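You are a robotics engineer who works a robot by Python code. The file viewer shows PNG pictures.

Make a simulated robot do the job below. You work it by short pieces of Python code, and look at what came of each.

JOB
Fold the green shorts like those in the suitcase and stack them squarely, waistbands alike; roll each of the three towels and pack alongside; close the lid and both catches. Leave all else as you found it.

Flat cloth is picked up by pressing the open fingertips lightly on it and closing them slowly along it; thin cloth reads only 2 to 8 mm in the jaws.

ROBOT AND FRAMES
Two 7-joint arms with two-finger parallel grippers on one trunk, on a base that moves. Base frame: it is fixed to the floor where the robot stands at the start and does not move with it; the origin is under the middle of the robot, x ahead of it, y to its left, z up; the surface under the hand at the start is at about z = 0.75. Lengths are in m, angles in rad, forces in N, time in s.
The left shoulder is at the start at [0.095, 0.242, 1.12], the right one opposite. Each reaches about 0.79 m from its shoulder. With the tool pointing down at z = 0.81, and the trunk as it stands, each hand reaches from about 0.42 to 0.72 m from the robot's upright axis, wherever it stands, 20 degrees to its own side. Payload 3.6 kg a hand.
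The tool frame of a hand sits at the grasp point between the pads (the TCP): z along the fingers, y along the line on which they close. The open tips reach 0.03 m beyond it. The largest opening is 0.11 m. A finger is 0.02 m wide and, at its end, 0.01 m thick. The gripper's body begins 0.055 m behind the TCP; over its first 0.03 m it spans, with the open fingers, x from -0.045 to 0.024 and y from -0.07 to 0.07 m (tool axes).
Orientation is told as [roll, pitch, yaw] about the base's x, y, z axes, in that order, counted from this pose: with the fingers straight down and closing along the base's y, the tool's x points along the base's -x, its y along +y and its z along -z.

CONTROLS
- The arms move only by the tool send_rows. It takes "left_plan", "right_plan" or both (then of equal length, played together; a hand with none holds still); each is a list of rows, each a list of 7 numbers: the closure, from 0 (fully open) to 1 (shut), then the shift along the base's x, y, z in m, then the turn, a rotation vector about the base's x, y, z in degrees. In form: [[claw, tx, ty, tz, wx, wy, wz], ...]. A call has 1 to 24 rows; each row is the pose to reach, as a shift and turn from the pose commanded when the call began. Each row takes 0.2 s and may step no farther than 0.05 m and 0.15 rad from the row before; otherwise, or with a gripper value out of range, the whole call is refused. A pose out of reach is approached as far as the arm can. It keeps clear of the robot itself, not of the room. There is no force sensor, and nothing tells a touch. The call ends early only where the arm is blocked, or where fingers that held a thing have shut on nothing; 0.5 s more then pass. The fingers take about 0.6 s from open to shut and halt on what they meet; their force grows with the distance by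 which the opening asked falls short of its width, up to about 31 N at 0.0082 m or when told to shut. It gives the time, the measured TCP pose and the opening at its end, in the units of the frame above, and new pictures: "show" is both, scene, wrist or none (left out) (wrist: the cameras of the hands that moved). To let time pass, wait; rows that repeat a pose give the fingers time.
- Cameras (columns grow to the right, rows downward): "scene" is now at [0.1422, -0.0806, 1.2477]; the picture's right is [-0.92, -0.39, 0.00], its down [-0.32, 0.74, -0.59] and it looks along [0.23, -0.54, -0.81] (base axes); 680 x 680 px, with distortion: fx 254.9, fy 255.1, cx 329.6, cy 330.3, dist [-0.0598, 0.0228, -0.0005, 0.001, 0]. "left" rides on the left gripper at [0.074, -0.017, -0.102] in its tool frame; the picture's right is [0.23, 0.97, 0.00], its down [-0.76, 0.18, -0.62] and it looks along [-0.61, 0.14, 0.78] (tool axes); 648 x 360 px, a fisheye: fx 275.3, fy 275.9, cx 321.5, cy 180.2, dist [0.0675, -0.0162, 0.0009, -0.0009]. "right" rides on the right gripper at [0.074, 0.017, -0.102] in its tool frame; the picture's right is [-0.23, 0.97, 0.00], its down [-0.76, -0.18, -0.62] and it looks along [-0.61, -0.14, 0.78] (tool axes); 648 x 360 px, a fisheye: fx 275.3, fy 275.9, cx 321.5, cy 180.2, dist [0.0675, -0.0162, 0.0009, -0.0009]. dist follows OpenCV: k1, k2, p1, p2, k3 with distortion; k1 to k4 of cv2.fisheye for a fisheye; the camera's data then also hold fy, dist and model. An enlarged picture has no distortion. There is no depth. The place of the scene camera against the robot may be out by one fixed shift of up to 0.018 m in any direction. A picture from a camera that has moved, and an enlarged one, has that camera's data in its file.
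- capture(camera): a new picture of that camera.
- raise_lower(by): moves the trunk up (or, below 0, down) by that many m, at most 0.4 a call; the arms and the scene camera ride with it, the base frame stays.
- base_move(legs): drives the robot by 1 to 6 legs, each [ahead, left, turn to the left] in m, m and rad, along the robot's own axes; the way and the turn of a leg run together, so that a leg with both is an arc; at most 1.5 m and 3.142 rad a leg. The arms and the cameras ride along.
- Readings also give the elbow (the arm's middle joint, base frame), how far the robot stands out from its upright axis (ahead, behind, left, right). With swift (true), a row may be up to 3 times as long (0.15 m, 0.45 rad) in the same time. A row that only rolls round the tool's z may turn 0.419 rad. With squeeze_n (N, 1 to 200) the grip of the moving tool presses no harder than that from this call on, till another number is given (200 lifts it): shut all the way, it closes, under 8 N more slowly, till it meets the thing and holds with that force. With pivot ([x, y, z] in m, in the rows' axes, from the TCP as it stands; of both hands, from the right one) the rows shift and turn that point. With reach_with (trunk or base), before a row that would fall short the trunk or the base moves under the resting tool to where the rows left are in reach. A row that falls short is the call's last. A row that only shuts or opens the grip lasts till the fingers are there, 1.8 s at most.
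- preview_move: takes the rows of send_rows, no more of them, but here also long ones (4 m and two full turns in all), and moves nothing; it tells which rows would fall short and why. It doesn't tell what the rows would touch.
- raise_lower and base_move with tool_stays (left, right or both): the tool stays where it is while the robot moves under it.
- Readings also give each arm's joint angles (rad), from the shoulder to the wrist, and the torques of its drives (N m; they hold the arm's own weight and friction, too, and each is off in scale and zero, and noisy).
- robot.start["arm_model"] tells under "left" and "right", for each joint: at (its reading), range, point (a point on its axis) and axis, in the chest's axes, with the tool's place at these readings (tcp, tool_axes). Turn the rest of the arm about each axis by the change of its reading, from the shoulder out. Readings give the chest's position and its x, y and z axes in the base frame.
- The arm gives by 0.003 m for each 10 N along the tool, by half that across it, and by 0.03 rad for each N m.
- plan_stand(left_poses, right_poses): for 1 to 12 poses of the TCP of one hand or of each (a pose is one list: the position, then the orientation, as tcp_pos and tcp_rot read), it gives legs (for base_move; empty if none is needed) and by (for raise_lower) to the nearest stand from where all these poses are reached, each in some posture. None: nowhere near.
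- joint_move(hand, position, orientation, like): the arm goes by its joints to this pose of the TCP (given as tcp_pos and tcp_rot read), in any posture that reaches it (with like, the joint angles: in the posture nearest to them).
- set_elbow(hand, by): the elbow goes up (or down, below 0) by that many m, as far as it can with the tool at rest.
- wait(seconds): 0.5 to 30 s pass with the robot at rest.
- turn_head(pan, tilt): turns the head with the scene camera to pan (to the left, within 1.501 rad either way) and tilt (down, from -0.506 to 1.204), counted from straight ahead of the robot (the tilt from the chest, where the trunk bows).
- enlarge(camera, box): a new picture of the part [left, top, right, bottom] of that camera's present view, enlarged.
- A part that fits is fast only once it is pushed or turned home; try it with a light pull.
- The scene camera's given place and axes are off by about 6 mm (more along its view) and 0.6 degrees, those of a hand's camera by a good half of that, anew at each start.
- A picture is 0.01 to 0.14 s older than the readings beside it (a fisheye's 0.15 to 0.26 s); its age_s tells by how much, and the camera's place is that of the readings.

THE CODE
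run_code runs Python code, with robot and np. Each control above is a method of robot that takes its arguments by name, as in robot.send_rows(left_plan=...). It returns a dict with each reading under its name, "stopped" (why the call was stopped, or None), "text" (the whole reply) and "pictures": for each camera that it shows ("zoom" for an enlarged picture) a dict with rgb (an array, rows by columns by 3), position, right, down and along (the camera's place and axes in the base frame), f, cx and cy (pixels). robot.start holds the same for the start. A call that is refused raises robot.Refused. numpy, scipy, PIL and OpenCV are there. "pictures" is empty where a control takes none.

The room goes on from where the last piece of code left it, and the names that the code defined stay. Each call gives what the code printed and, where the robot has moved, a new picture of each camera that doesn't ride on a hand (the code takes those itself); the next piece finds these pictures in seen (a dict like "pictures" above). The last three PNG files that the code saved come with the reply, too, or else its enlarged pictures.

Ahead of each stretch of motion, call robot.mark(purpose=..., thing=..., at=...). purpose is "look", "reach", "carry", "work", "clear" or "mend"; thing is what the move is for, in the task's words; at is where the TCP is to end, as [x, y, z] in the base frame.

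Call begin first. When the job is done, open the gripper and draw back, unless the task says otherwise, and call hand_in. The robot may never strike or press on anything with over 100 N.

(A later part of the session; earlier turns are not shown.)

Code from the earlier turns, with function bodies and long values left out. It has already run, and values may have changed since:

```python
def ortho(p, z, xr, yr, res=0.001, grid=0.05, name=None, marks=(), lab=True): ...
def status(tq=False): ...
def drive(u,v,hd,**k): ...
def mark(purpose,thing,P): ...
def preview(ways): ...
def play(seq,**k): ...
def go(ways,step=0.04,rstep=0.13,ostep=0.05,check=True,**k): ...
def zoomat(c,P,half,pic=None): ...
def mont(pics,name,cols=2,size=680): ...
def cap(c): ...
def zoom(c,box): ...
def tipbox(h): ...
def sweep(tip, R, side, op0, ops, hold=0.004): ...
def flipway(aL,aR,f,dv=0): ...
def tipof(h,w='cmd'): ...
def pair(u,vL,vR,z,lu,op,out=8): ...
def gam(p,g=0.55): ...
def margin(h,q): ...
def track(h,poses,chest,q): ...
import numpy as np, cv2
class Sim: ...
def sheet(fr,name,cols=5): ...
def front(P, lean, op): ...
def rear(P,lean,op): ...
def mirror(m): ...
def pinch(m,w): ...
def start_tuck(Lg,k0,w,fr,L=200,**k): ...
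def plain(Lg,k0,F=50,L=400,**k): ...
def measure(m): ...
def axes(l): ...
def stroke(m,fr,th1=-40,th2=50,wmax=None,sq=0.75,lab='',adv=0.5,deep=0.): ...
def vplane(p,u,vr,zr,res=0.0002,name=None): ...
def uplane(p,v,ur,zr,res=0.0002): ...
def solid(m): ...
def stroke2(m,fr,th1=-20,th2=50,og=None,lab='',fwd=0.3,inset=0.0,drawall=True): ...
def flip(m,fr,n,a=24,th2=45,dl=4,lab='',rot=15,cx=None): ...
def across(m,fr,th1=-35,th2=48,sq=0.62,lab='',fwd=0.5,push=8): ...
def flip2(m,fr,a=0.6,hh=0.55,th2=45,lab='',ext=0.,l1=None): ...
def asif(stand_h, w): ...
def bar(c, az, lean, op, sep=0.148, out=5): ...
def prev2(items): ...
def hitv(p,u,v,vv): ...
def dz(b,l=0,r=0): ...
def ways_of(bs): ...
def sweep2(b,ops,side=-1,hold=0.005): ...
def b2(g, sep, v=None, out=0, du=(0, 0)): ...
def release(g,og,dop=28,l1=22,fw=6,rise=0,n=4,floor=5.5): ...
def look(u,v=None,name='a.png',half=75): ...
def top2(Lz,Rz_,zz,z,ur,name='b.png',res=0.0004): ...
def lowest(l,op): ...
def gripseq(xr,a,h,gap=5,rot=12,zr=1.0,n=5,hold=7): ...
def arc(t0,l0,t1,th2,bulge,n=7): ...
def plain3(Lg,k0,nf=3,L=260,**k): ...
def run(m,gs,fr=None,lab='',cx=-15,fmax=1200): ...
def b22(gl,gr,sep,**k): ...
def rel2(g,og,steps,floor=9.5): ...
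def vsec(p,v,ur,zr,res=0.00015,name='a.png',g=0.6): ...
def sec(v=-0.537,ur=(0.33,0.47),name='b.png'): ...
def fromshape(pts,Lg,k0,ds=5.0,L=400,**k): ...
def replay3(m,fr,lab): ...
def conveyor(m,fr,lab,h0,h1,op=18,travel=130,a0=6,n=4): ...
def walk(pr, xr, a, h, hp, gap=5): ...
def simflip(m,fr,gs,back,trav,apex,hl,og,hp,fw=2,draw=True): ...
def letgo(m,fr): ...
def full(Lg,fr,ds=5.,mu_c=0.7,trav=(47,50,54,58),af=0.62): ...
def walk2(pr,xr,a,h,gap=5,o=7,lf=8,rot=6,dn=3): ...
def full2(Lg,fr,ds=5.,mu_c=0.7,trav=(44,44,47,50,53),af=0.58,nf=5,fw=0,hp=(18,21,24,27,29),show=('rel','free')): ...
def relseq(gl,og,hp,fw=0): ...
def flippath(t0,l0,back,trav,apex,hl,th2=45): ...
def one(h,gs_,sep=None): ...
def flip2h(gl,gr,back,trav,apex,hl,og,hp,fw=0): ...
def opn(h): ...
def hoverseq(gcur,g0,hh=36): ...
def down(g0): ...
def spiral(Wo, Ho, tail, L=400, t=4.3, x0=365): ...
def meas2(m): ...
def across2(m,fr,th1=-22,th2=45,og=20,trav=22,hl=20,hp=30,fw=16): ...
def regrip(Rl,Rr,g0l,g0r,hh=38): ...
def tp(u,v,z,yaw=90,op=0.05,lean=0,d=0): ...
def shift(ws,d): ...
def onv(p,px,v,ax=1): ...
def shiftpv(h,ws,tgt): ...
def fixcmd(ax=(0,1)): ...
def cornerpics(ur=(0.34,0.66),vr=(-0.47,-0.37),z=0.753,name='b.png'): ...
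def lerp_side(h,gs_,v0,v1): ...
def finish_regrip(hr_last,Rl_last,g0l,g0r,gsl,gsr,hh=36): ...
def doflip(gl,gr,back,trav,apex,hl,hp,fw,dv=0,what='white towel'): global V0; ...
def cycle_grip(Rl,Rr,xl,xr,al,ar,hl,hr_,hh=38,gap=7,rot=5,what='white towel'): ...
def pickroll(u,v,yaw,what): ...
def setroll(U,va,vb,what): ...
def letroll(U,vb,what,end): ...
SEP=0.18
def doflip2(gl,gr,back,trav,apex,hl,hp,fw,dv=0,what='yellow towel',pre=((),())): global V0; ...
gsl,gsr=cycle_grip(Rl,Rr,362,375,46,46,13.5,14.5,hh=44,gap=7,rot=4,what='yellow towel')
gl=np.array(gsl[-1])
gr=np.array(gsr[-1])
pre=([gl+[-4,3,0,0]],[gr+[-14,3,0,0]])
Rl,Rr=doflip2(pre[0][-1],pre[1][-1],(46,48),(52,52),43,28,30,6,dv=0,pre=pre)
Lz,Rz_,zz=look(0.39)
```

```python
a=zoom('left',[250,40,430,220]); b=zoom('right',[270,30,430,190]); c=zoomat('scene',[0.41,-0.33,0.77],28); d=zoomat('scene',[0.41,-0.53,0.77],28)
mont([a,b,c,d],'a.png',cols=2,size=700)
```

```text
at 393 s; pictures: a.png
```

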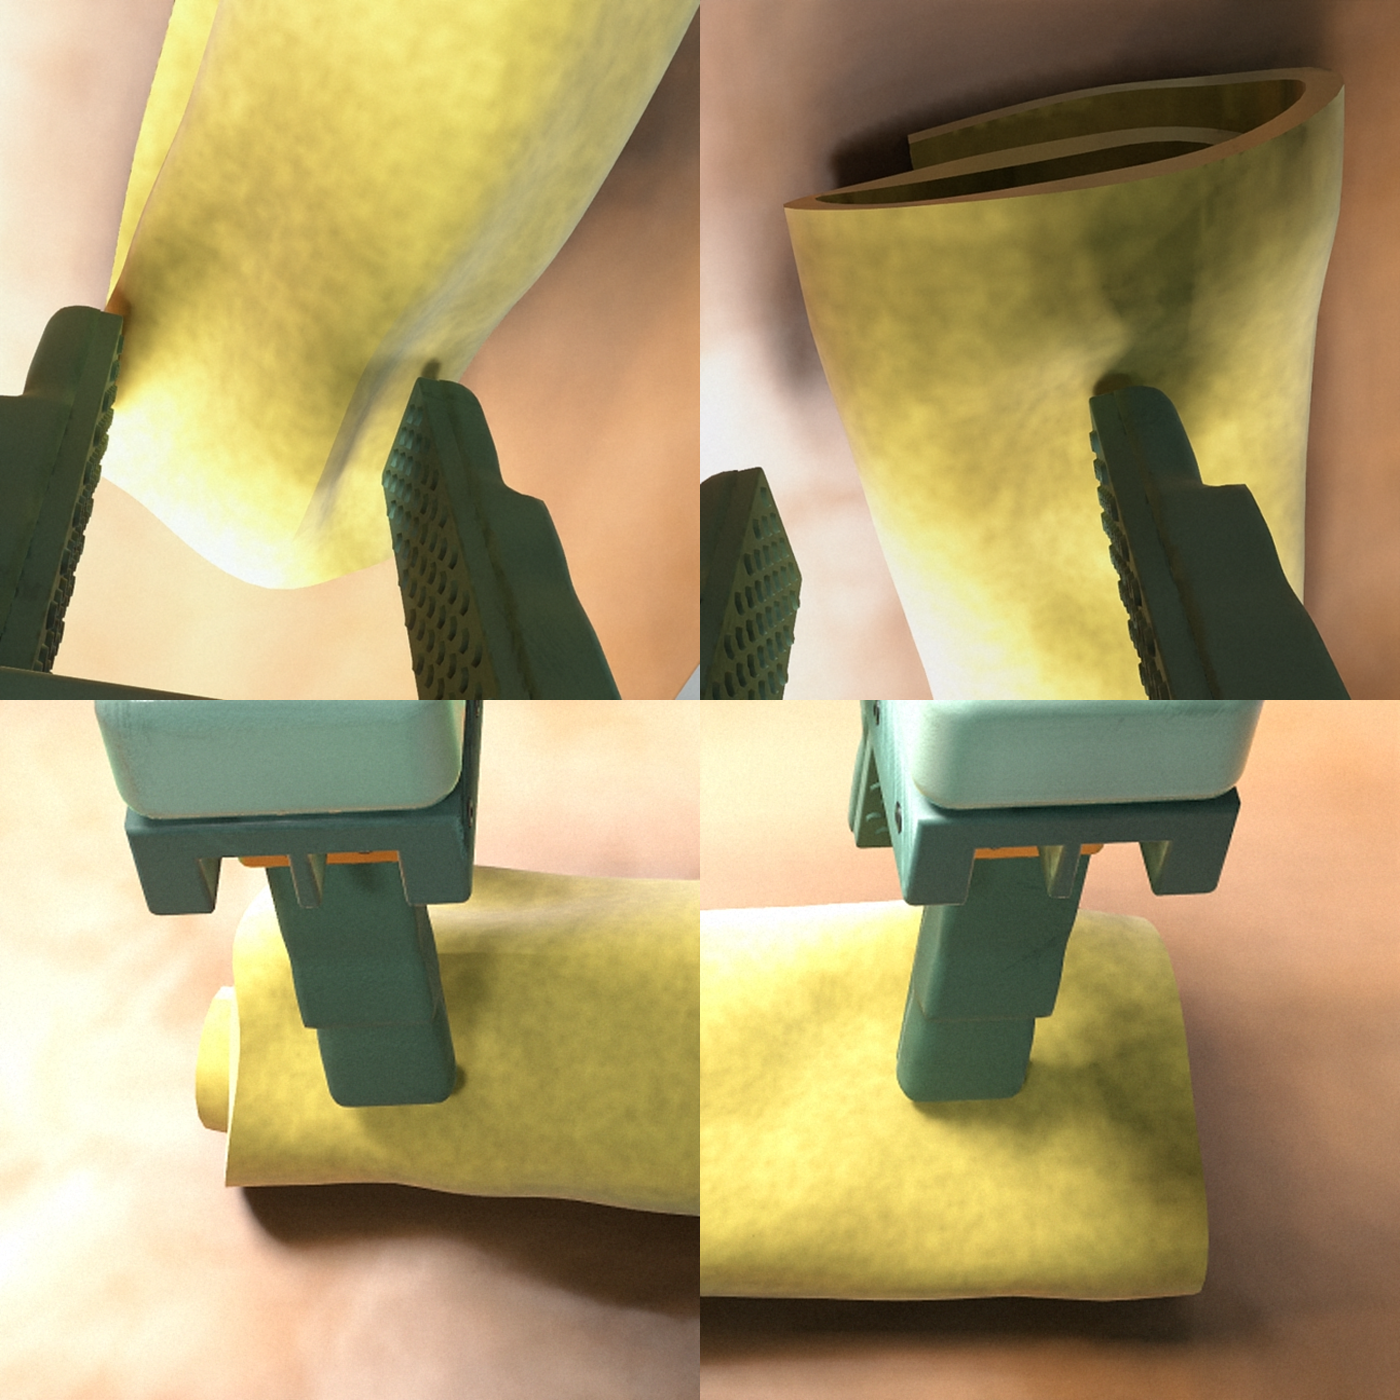

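```python
gsl,gsr=cycle_grip(Rl,Rr,386,364,42,47,14.5,14.5,hh=44,gap=8,rot=4,what='yellow towel')
print(opn('left'),opn('right'),np.round(gsl[-1]),np.round(gsr[-1]))
Lz,Rz_,zz=look(0.40)
```

```text
t 397.3 stopped None stand [-0.075 -0.411 -0.301] chest z 1.1246
  left uvz [ 0.4169 -0.3373  0.7971] err mm [-2.4 -1.8  3.7] rot err [-0.3 -0.  -0.1] open 0.011 q [1.848, 0.332, -2.103, 1.77, -2.149, 1.222, -0.375] elb [ 0.32 -0.09  1.13]
  right uvz [ 0.401  -0.5139  0.7996] err mm [-1.9  1.6  5. ] rot err [ 0.1 -0.4 -0.1] open 0.0124 q [1.379, 0.534, -1.522, 1.873, 1.593, -1.792, 0.335] elb [ 0.28 -0.79  1.01]
11.0 12.4 [425.  15. -10.   0.] [408.  15.  -9.   0.]
at 397 s; pictures: scene, a.png
```

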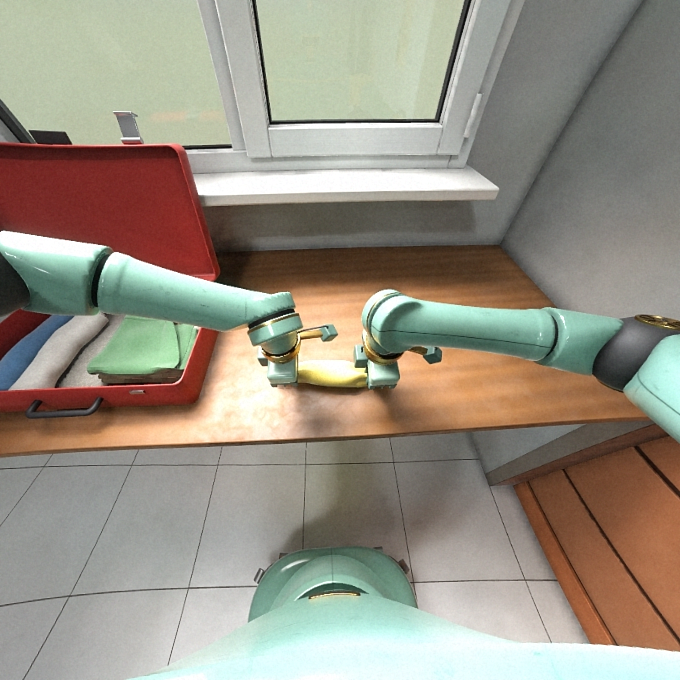

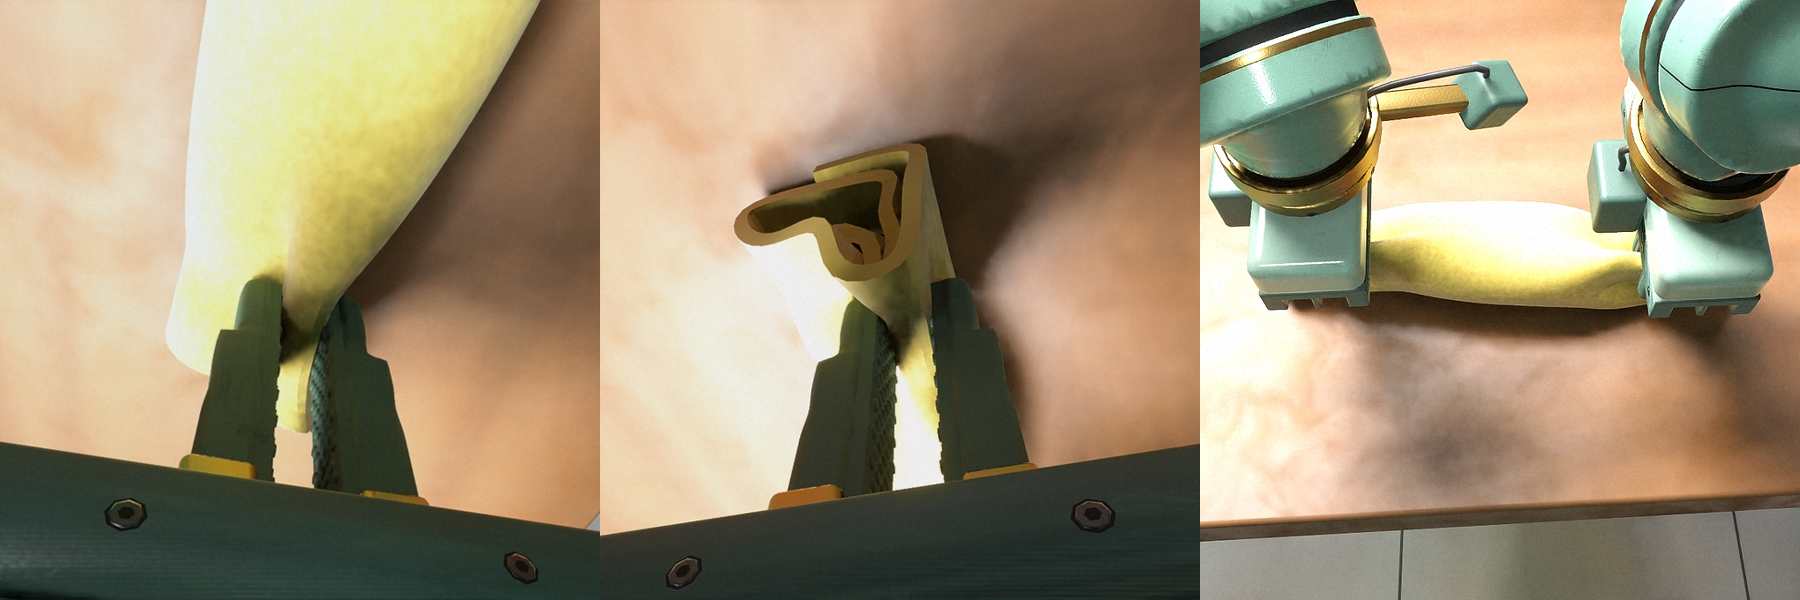

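```python
gl=np.array(gsl[-1]); gr=np.array(gsr[-1])
pre=([gl+[-17,3,0,0]],[gr+[-2,3,0,0]])
Rl,Rr=doflip2(pre[0][-1],pre[1][-1],(50,46),(50,46),42,28,30,6,dv=0,pre=pre)
Lz,Rz_,zz=look(0.39); top2(Lz,Rz_,zz,0.762,(0.33,0.50))
```

```text
[403.  28.  45.   0.] [401.  28.  45.   0.] every row is in reach
t 400.7 stopped None stand [-0.075 -0.411 -0.301] chest z 1.1235
  left uvz [ 0.4292 -0.3364  0.8067] err mm [ 0.  -0.9 -0.7] rot err [-0.1  0.1 -0. ] open 0.0446 q [1.822, 0.304, -2.028, 1.538, -1.826, 1.361, -0.771] elb [ 0.32 -0.1   1.12]
  right uvz [ 0.4274 -0.5153  0.809 ] err mm [0.2 0.2 0.6] rot err [ 0.   0.  -0.1] open 0.0443 q [1.431, 0.452, -1.47, 1.597, 1.922, -1.887, 0.166] elb [ 0.29 -0.76  1.02]
at 401 s; pictures: scene, a.png, b.png
```

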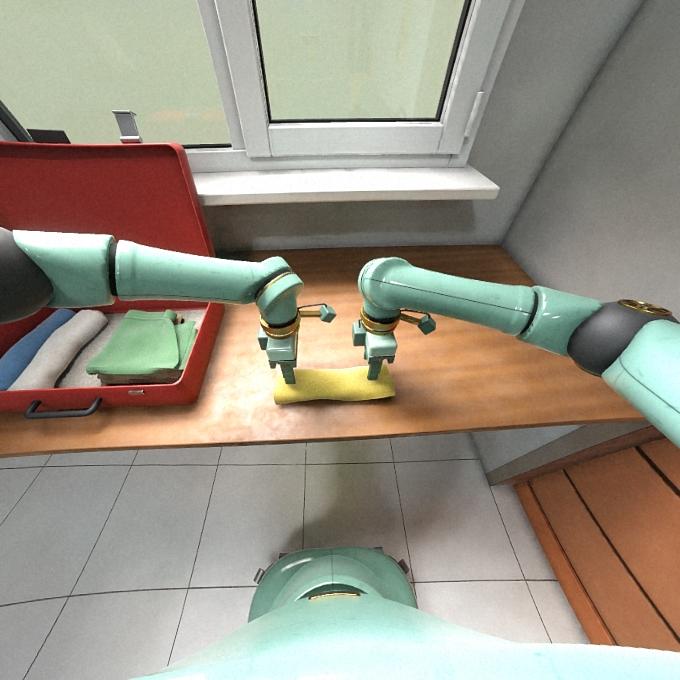

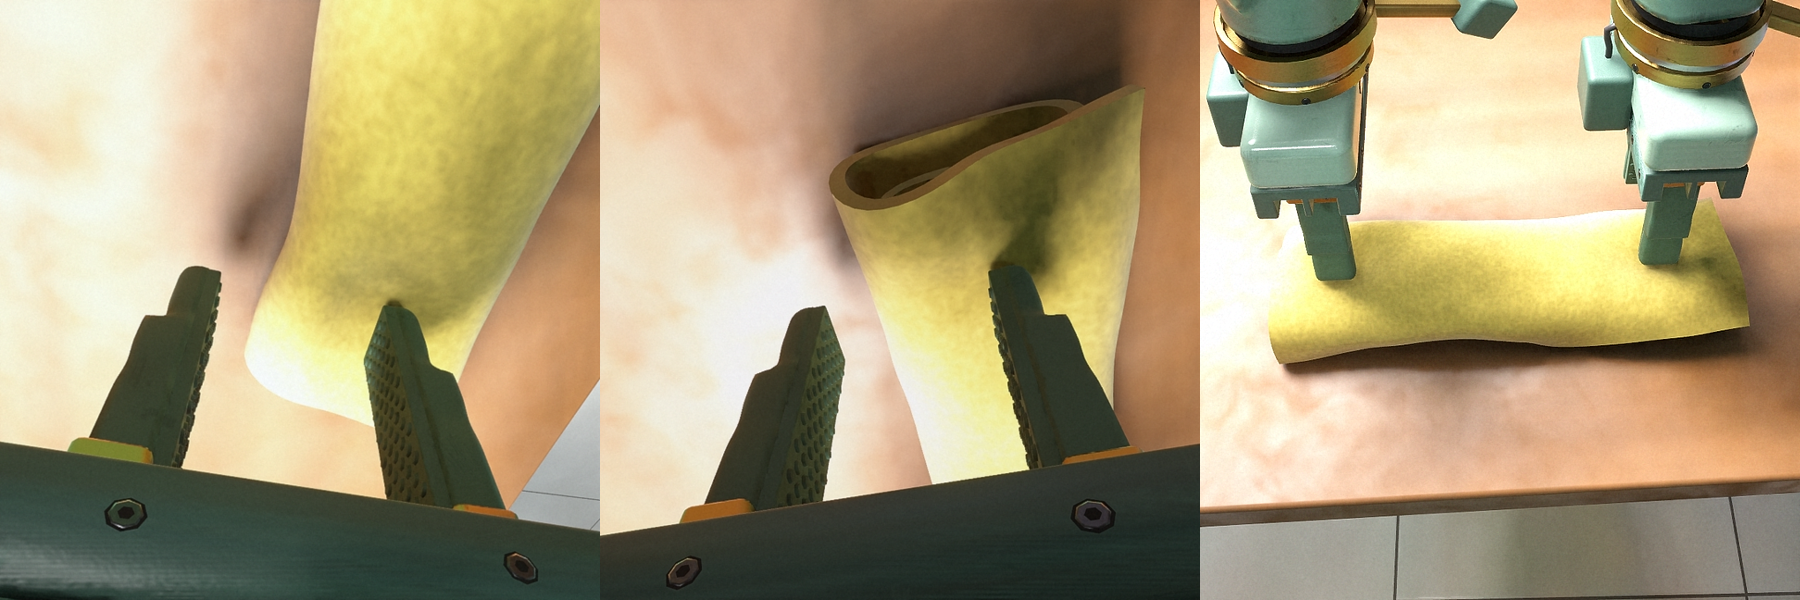

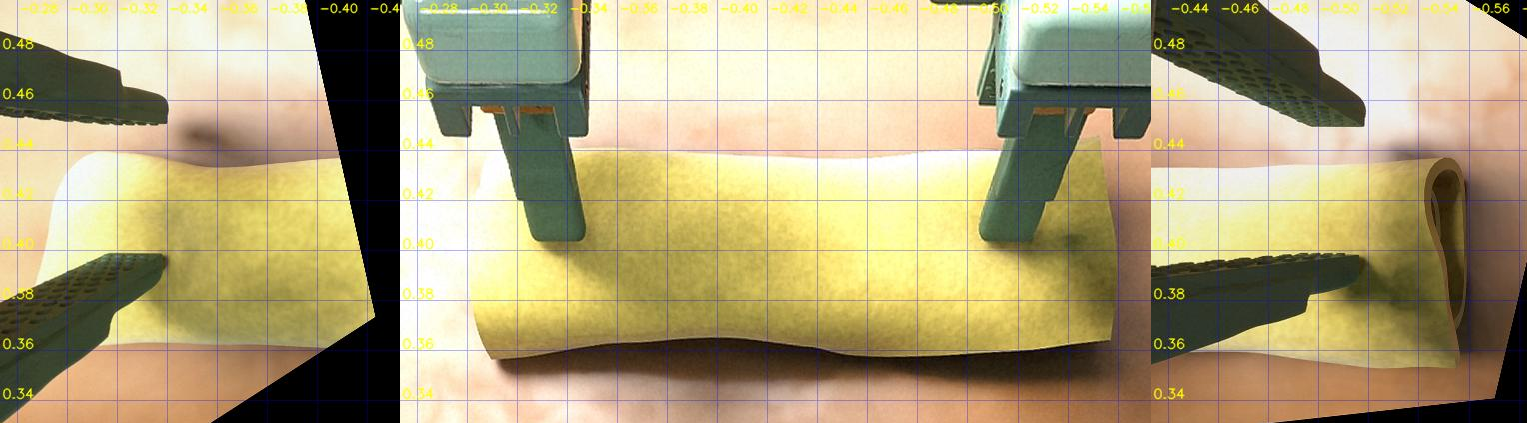

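```python
vc=-0.425
wl=[b2(Rl[-1]+[0,22,0,6],SEP)[0],tp(0.408,vc+0.045,0.824,90,0.08),tp(0.397,vc,0.812,90,0.10)]
wr=[b2(Rr[-1]+[0,22,0,0],SEP)[1],tp(0.42,-0.59,0.84,80,0.046),tp(0.41,-0.66,0.89,60,0.046)]
print(preview({'left':wl,'right':wr}))
mark('reach','yellow towel',wl[-1][0]); go({'left':wl,'right':wr}); status()
Lz=zoom('left',[160,0,480,320]); zz=zoomat('scene',[0.40,vc,0.76],70); Rc=cap('right')
mont([Lz,zz,Rc],'a.png',cols=3,size=600)
ortho(zz,0.765,(0.33,0.48),(-0.58,-0.27),res=0.0004,grid=0.02,name='b.png')
```

```text
every row is in reach
t 402.6 stopped None stand [-0.075 -0.411 -0.186] chest z 1.1236
  left uvz [ 0.3967 -0.4259  0.8418] err mm [-0.3 -0.9 -0.2] rot err [0.2 0.  0.1] open 0.0995 q [1.874, 0.103, -1.967, 1.573, -1.874, 1.407, -0.536] elb [ 0.33 -0.17  1.14]
  right uvz [ 0.4099 -0.66    0.9196] err mm [-0.1  0.  -0.4] rot err [0.2 0.  0.1] open 0.0443 q [1.681, 0.923, -1.473, 1.918, 2.161, -1.96, 0.581] elb [ 0.23 -0.88  1.1 ]
at 403 s; pictures: scene, a.png, b.png
```

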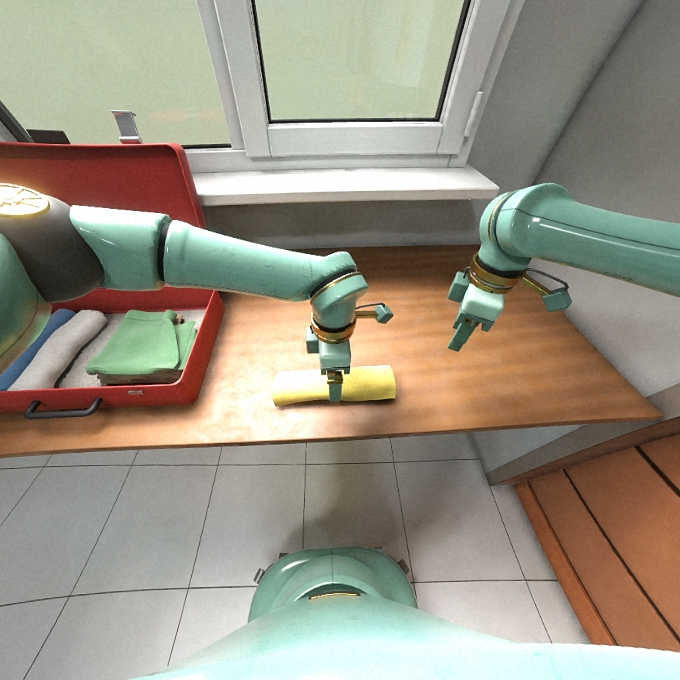

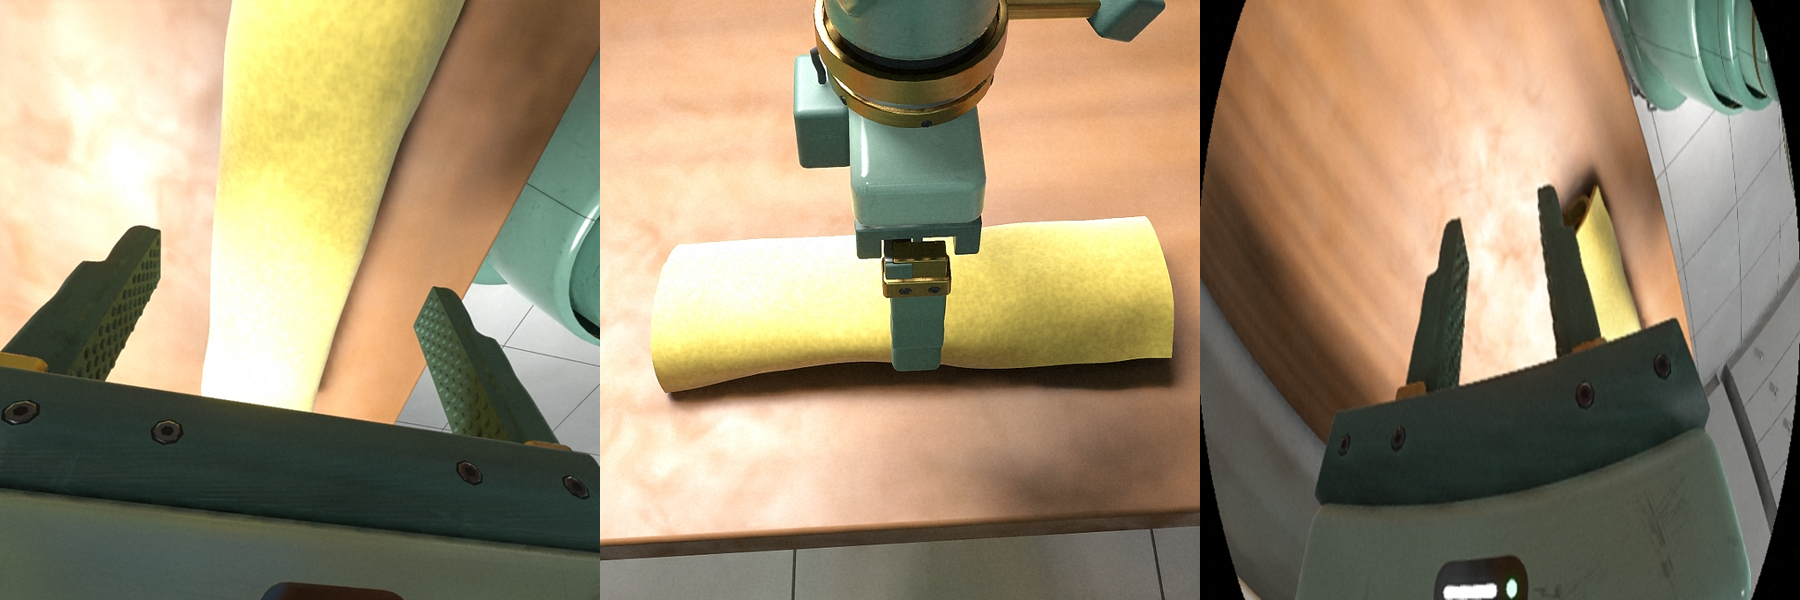

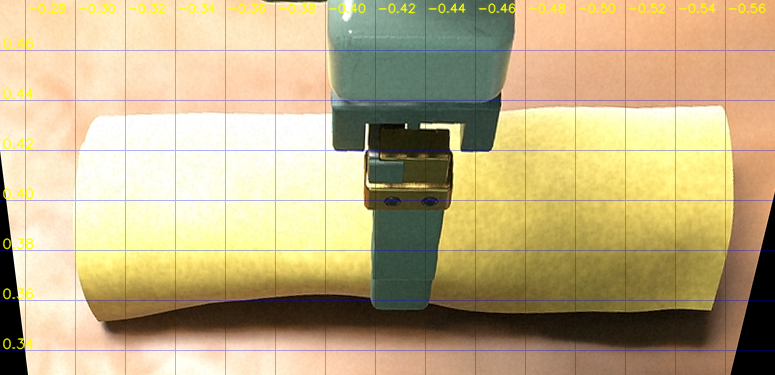

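```python
a=zoomat('right',[0.395,-0.55,0.77],35); b=zoomat('scene',[0.51,0.13,0.78],75)
mont([gam(a),b],'a.png',cols=2,size=750)
ortho(Lz,0.765,(0.33,0.48),(-0.52,-0.30),res=0.0004,grid=0.02,name='b.png')
```

```text
at 403 s; pictures: a.png, b.png
```

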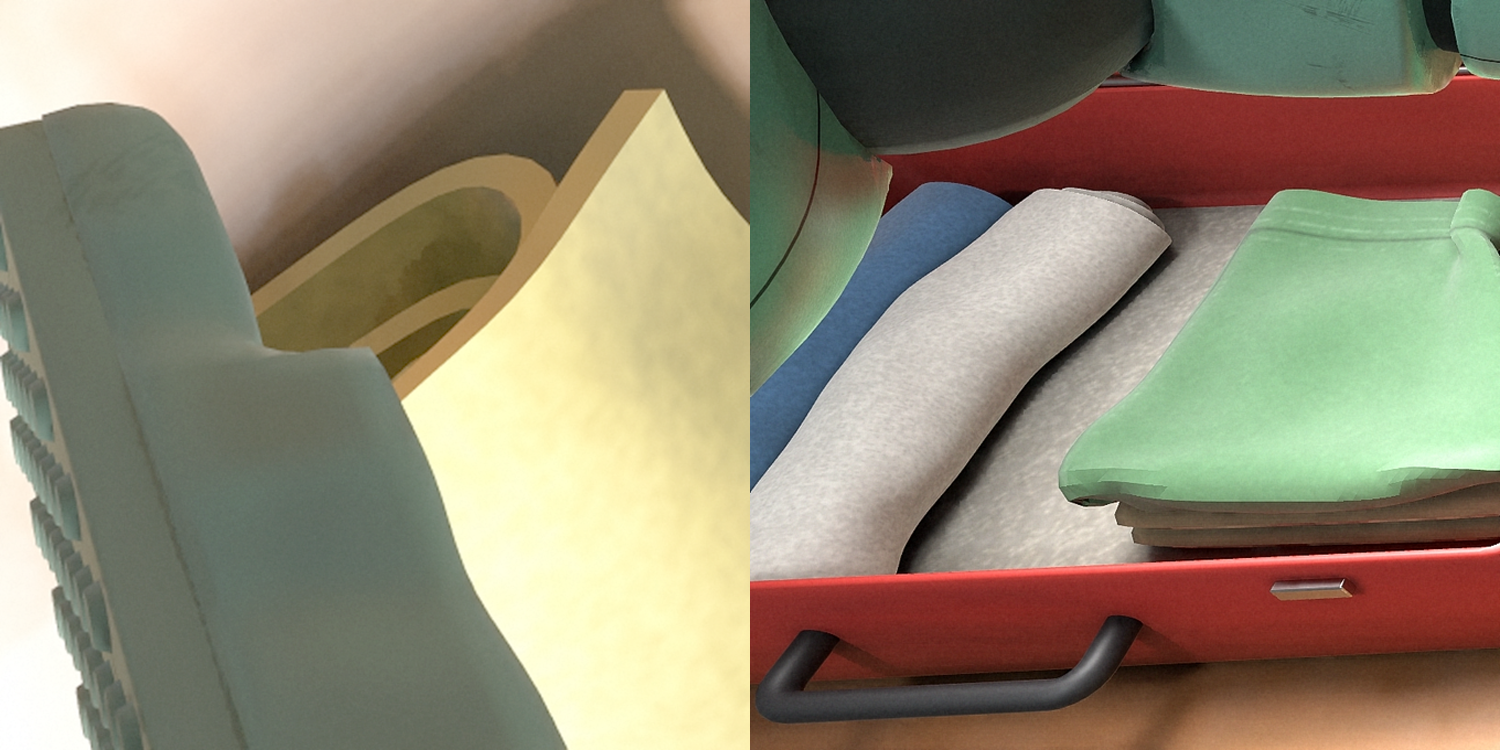

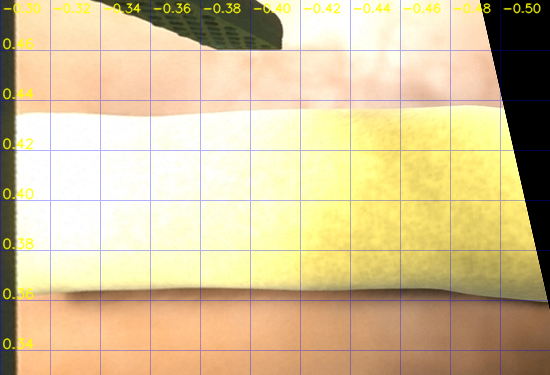

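```python
u,v,yaw=0.398,-0.431,90; what='yellow towel'
gp=tp(u,v,0.7515,yaw,0.094); mark('reach',what,gp[0])
seqL=[tp(u,v,0.785,yaw,0.098),gp]+[(gp[0],gp[1],o) for o in (0.076,0.058,0.042,0.028,0.017,0.017)]
play({'left':seqL}); status()
Lz=zoom('left',[160,0,480,320]); zz=zoomat('scene',[0.40,vc,0.76],70); Rc=zoomat('right',[0.395,-0.55,0.77],45)
mont([Lz,zz,Rc],'a.png',cols=3,size=600)
```

```text
t 405.9 stopped None stand [-0.075 -0.411 -0.301] chest z 1.1236
  left uvz [ 0.3977 -0.432   0.7826] err mm [-0.3 -1.   1.1] rot err [ 0.  -0.4  0.1] open 0.0218 q [1.752, 0.056, -2.018, 1.477, -1.936, 1.319, -0.508] elb [ 0.33 -0.18  1.1 ]
  right uvz [ 0.4097 -0.6601  0.9196] err mm [-0.3 -0.1 -0.4] rot err [0.1 0.1 0.2] open 0.0443 q [1.681, 0.922, -1.475, 1.916, 2.162, -1.962, 0.579] elb [ 0.23 -0.88  1.1 ]
at 406 s; pictures: scene, a.png
```

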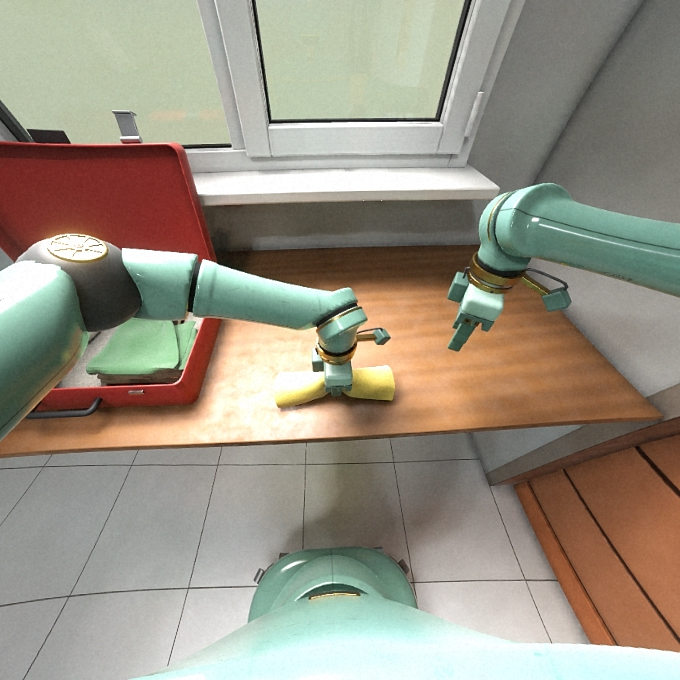

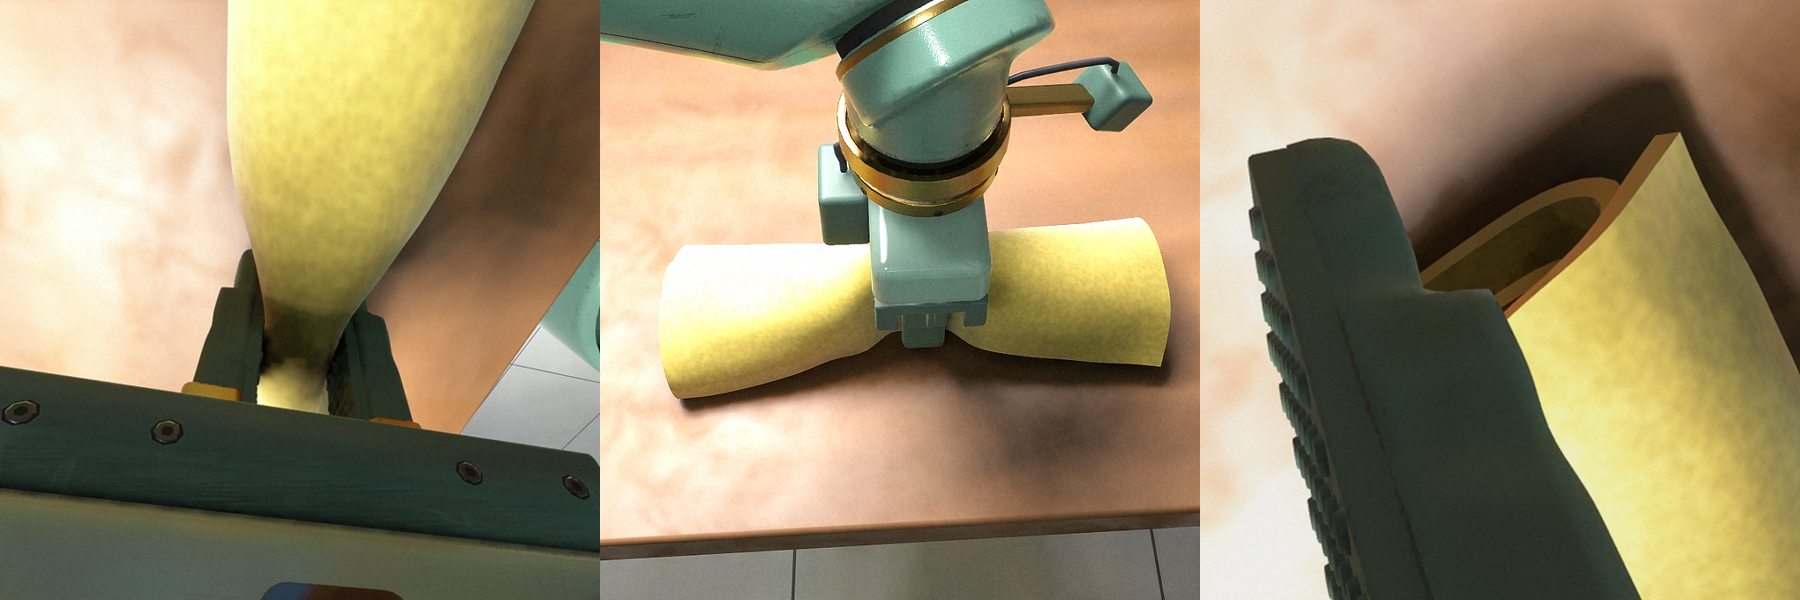

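```python
mark('carry',what,tp(0.511,0.14,0.762)[0])
go({'left':[tp(u,v,0.79,yaw,0.017),tp(0.415,-0.41,0.85,75,0.017),tp(0.46,-0.30,0.90,30,0.017)]},step=0.035); status()
zz=zoomat('scene',[0.46,-0.30,0.90],90); mont([zz,cap('left')],'a.png',cols=2,size=700)
```

```text
t 409.0 stopped None stand [-0.075 -0.411 -0.301] chest z 1.1236
  left uvz [ 0.4599 -0.3005  0.9291] err mm [-0.1 -0.5 -0.9] rot err [0.2 0.1 0.2] open 0.0198 q [2.107, 0.405, -2.03, 1.597, -1.698, 1.487, -1.969] elb [ 0.3  -0.07  1.2 ]
  right uvz [ 0.4098 -0.66    0.9195] err mm [-0.2 -0.  -0.5] rot err [0.1 0.1 0.2] open 0.0443 q [1.681, 0.923, -1.475, 1.916, 2.162, -1.962, 0.579] elb [ 0.23 -0.88  1.1 ]
at 410 s; pictures: scene, a.png
```

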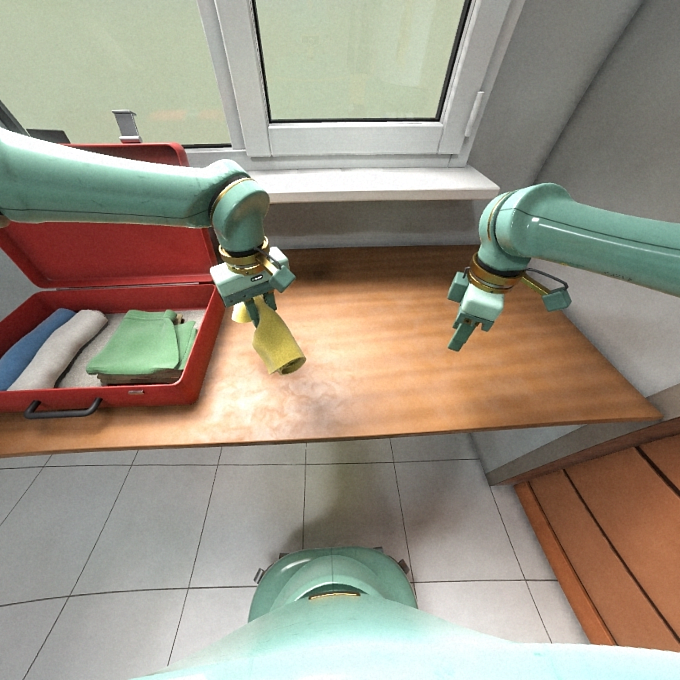

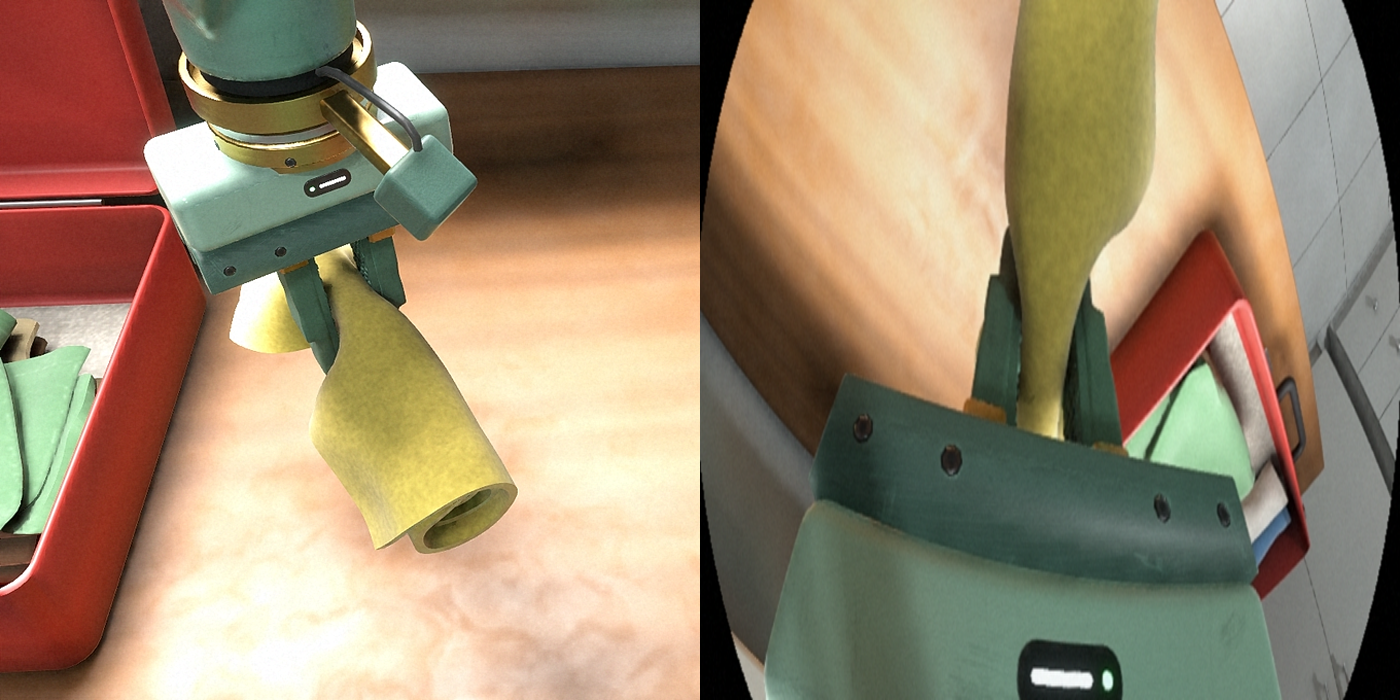

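```python
drive(-0.035,-0.10,0); status()
zz=zoomat('scene',[0.51,0.14,0.78],105); mont([zz,cap('left')],'a.png',cols=2,size=750)
ortho(zz,0.785,(0.35,0.68),(-0.02,0.35),res=0.0005,grid=0.02,name='b.png')
```

```text
t 412.9 stopped None stand [-0.038 -0.101  0.33 ] chest z 1.1237
  left uvz [0.4978 0.011  0.9295] err mm [0. 0. 0.] rot err [0. 0. 0.] open 0.0198 q [2.107, 0.405, -2.03, 1.599, -1.698, 1.487, -1.972] elb [0.34 0.24 1.2 ]
  right uvz [ 0.4504 -0.3483  0.9193] err mm [0. 0. 0.] rot err [0. 0. 0.] open 0.0443 q [1.681, 0.922, -1.475, 1.916, 2.162, -1.963, 0.579] elb [ 0.27 -0.57  1.1 ]
at 414 s; pictures: scene, a.png, b.png
```

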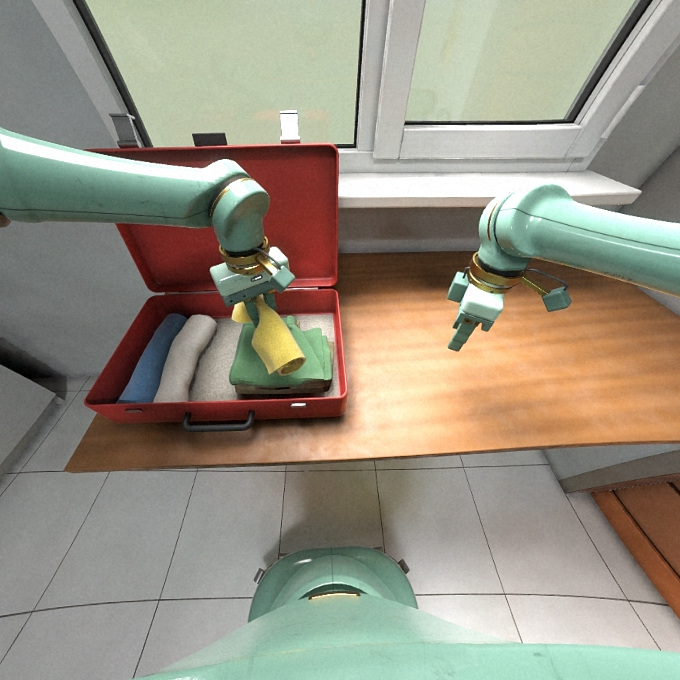

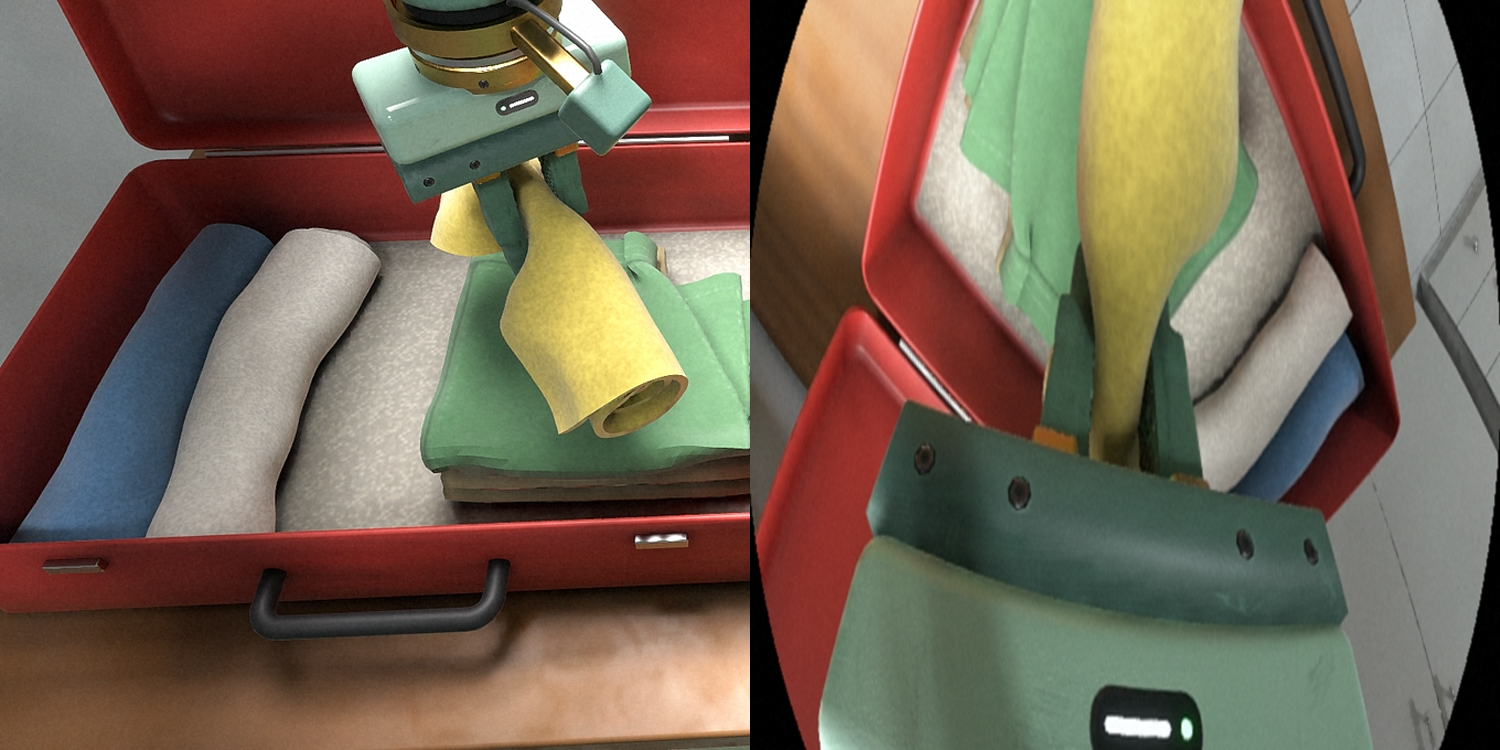

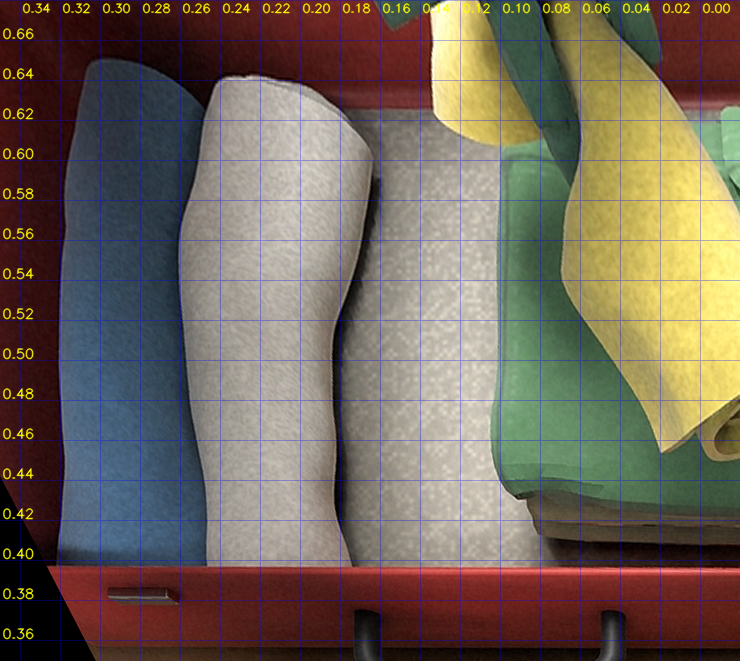

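```python
U=0.513
ways={'left':[tp(0.508,0.085,0.90,12,0.017),tp(U,0.143,0.888,0,0.017),tp(U,0.145,0.85,0,0.017)]}
print(preview(ways)); go(ways,step=0.035); status()
zz=zoomat('scene',[0.51,0.14,0.81],95); mont([zz,cap('left')],'a.png',cols=2,size=750)
```

```text
every row is in reach
t 416.3 stopped None stand [-0.038 -0.101  0.33 ] chest z 1.1237
  left uvz [0.5133 0.1454 0.8807] err mm [0.3 0.4 0.7] rot err [-0.1  0.1 -0. ] open 0.0196 q [2.065, 0.684, -2.15, 1.599, -1.74, 1.389, -2.735] elb [0.31 0.32 1.18]
  right uvz [ 0.4504 -0.3481  0.9194] err mm [0.  0.2 0.1] rot err [0. 0. 0.] open 0.0443 q [1.681, 0.922, -1.475, 1.916, 2.162, -1.962, 0.579] elb [ 0.27 -0.57  1.1 ]
at 417 s; pictures: scene, a.png
```

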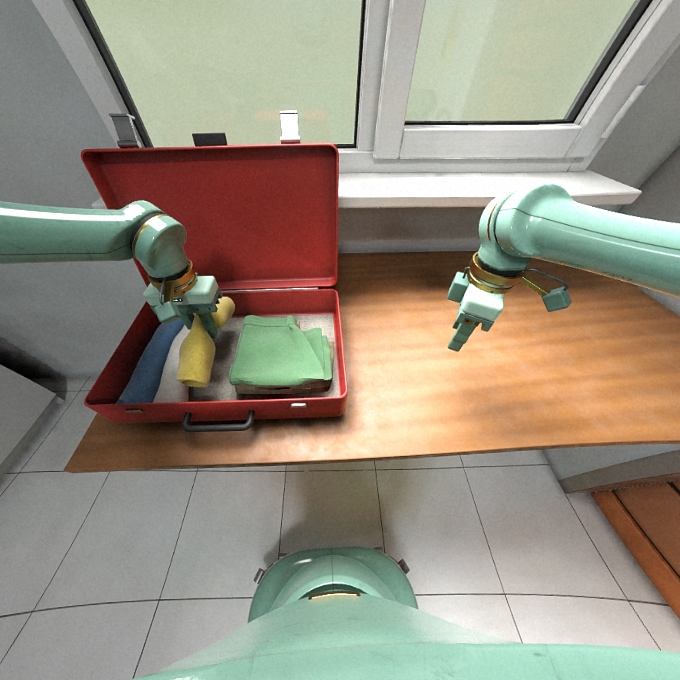

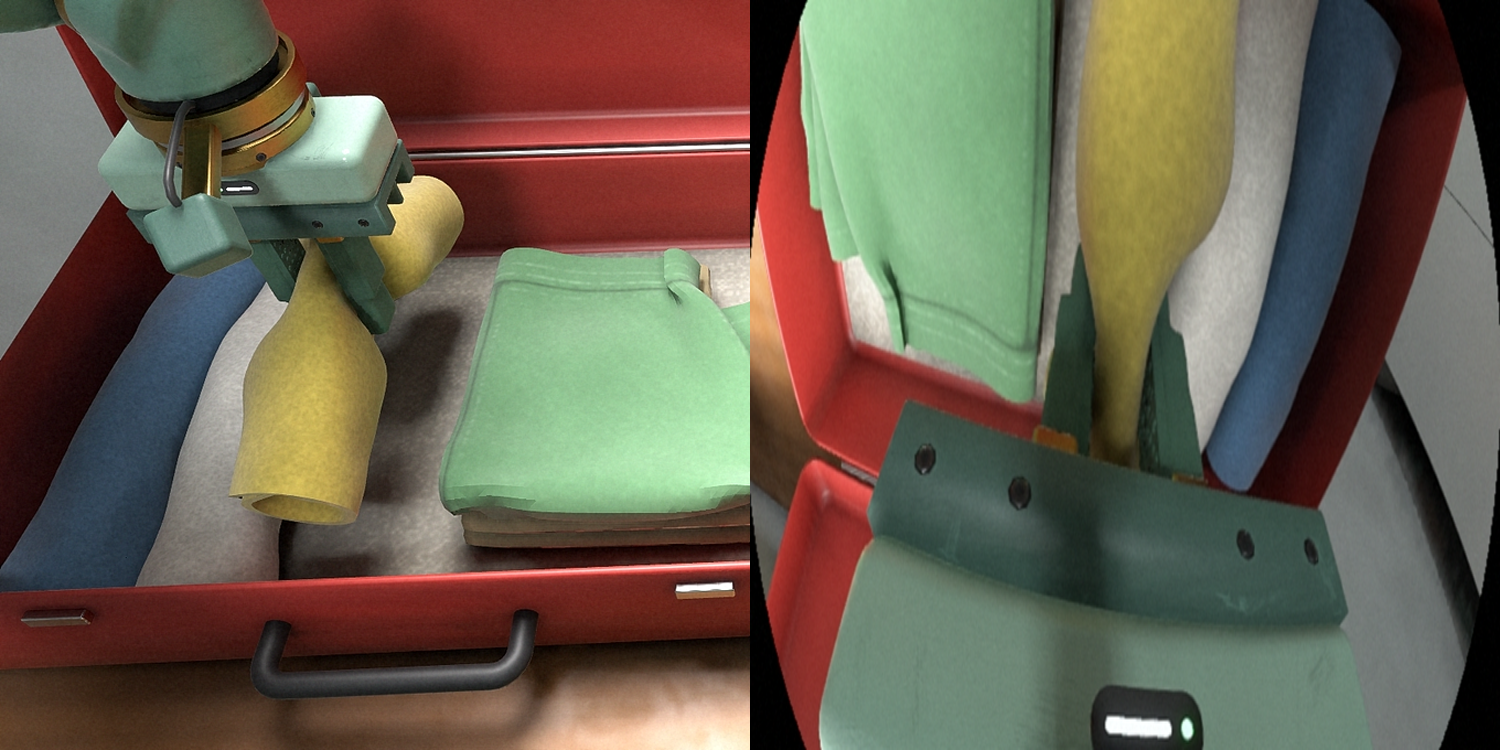

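```python
Lc=cap('left')
ortho(Lc,0.790,(0.38,0.68),(0.0,0.33),res=0.0005,grid=0.02,name='a.png')
ortho(zz,0.835,(0.34,0.68),(0.05,0.24),res=0.0005,grid=0.02,name='b.png')
```

```text
at 417 s; pictures: a.png, b.png
```

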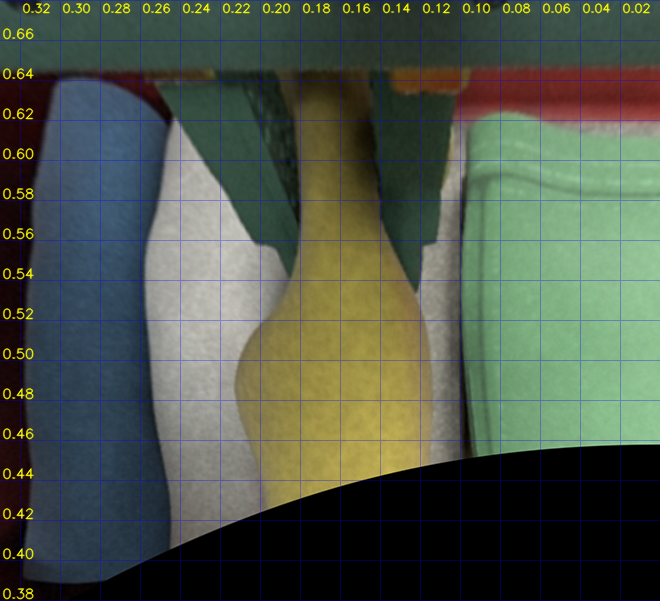

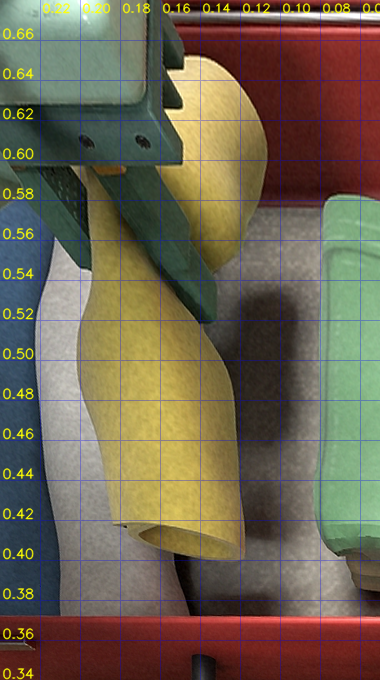

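```python
z1=setroll(U,0.140,0.143,what)
mont([z1,cap('left')],'a.png',cols=2,size=750)
```

```text
t 418.5 stopped None stand [-0.038 -0.101  0.33 ] chest z 1.1237
  left uvz [0.5132 0.1441 0.7928] err mm [0.2 1.1 0.8] rot err [ 0.   0.  -0.1] open 0.0196 q [1.866, 0.637, -2.155, 1.508, -1.794, 1.225, -2.665] elb [0.32 0.31 1.13]
  right uvz [ 0.4503 -0.3482  0.9193] err mm [-0.   0.1  0. ] rot err [0. 0. 0.] open 0.0443 q [1.681, 0.922, -1.475, 1.916, 2.162, -1.962, 0.579] elb [ 0.27 -0.57  1.1 ]
at 418 s; pictures: scene, a.png
```

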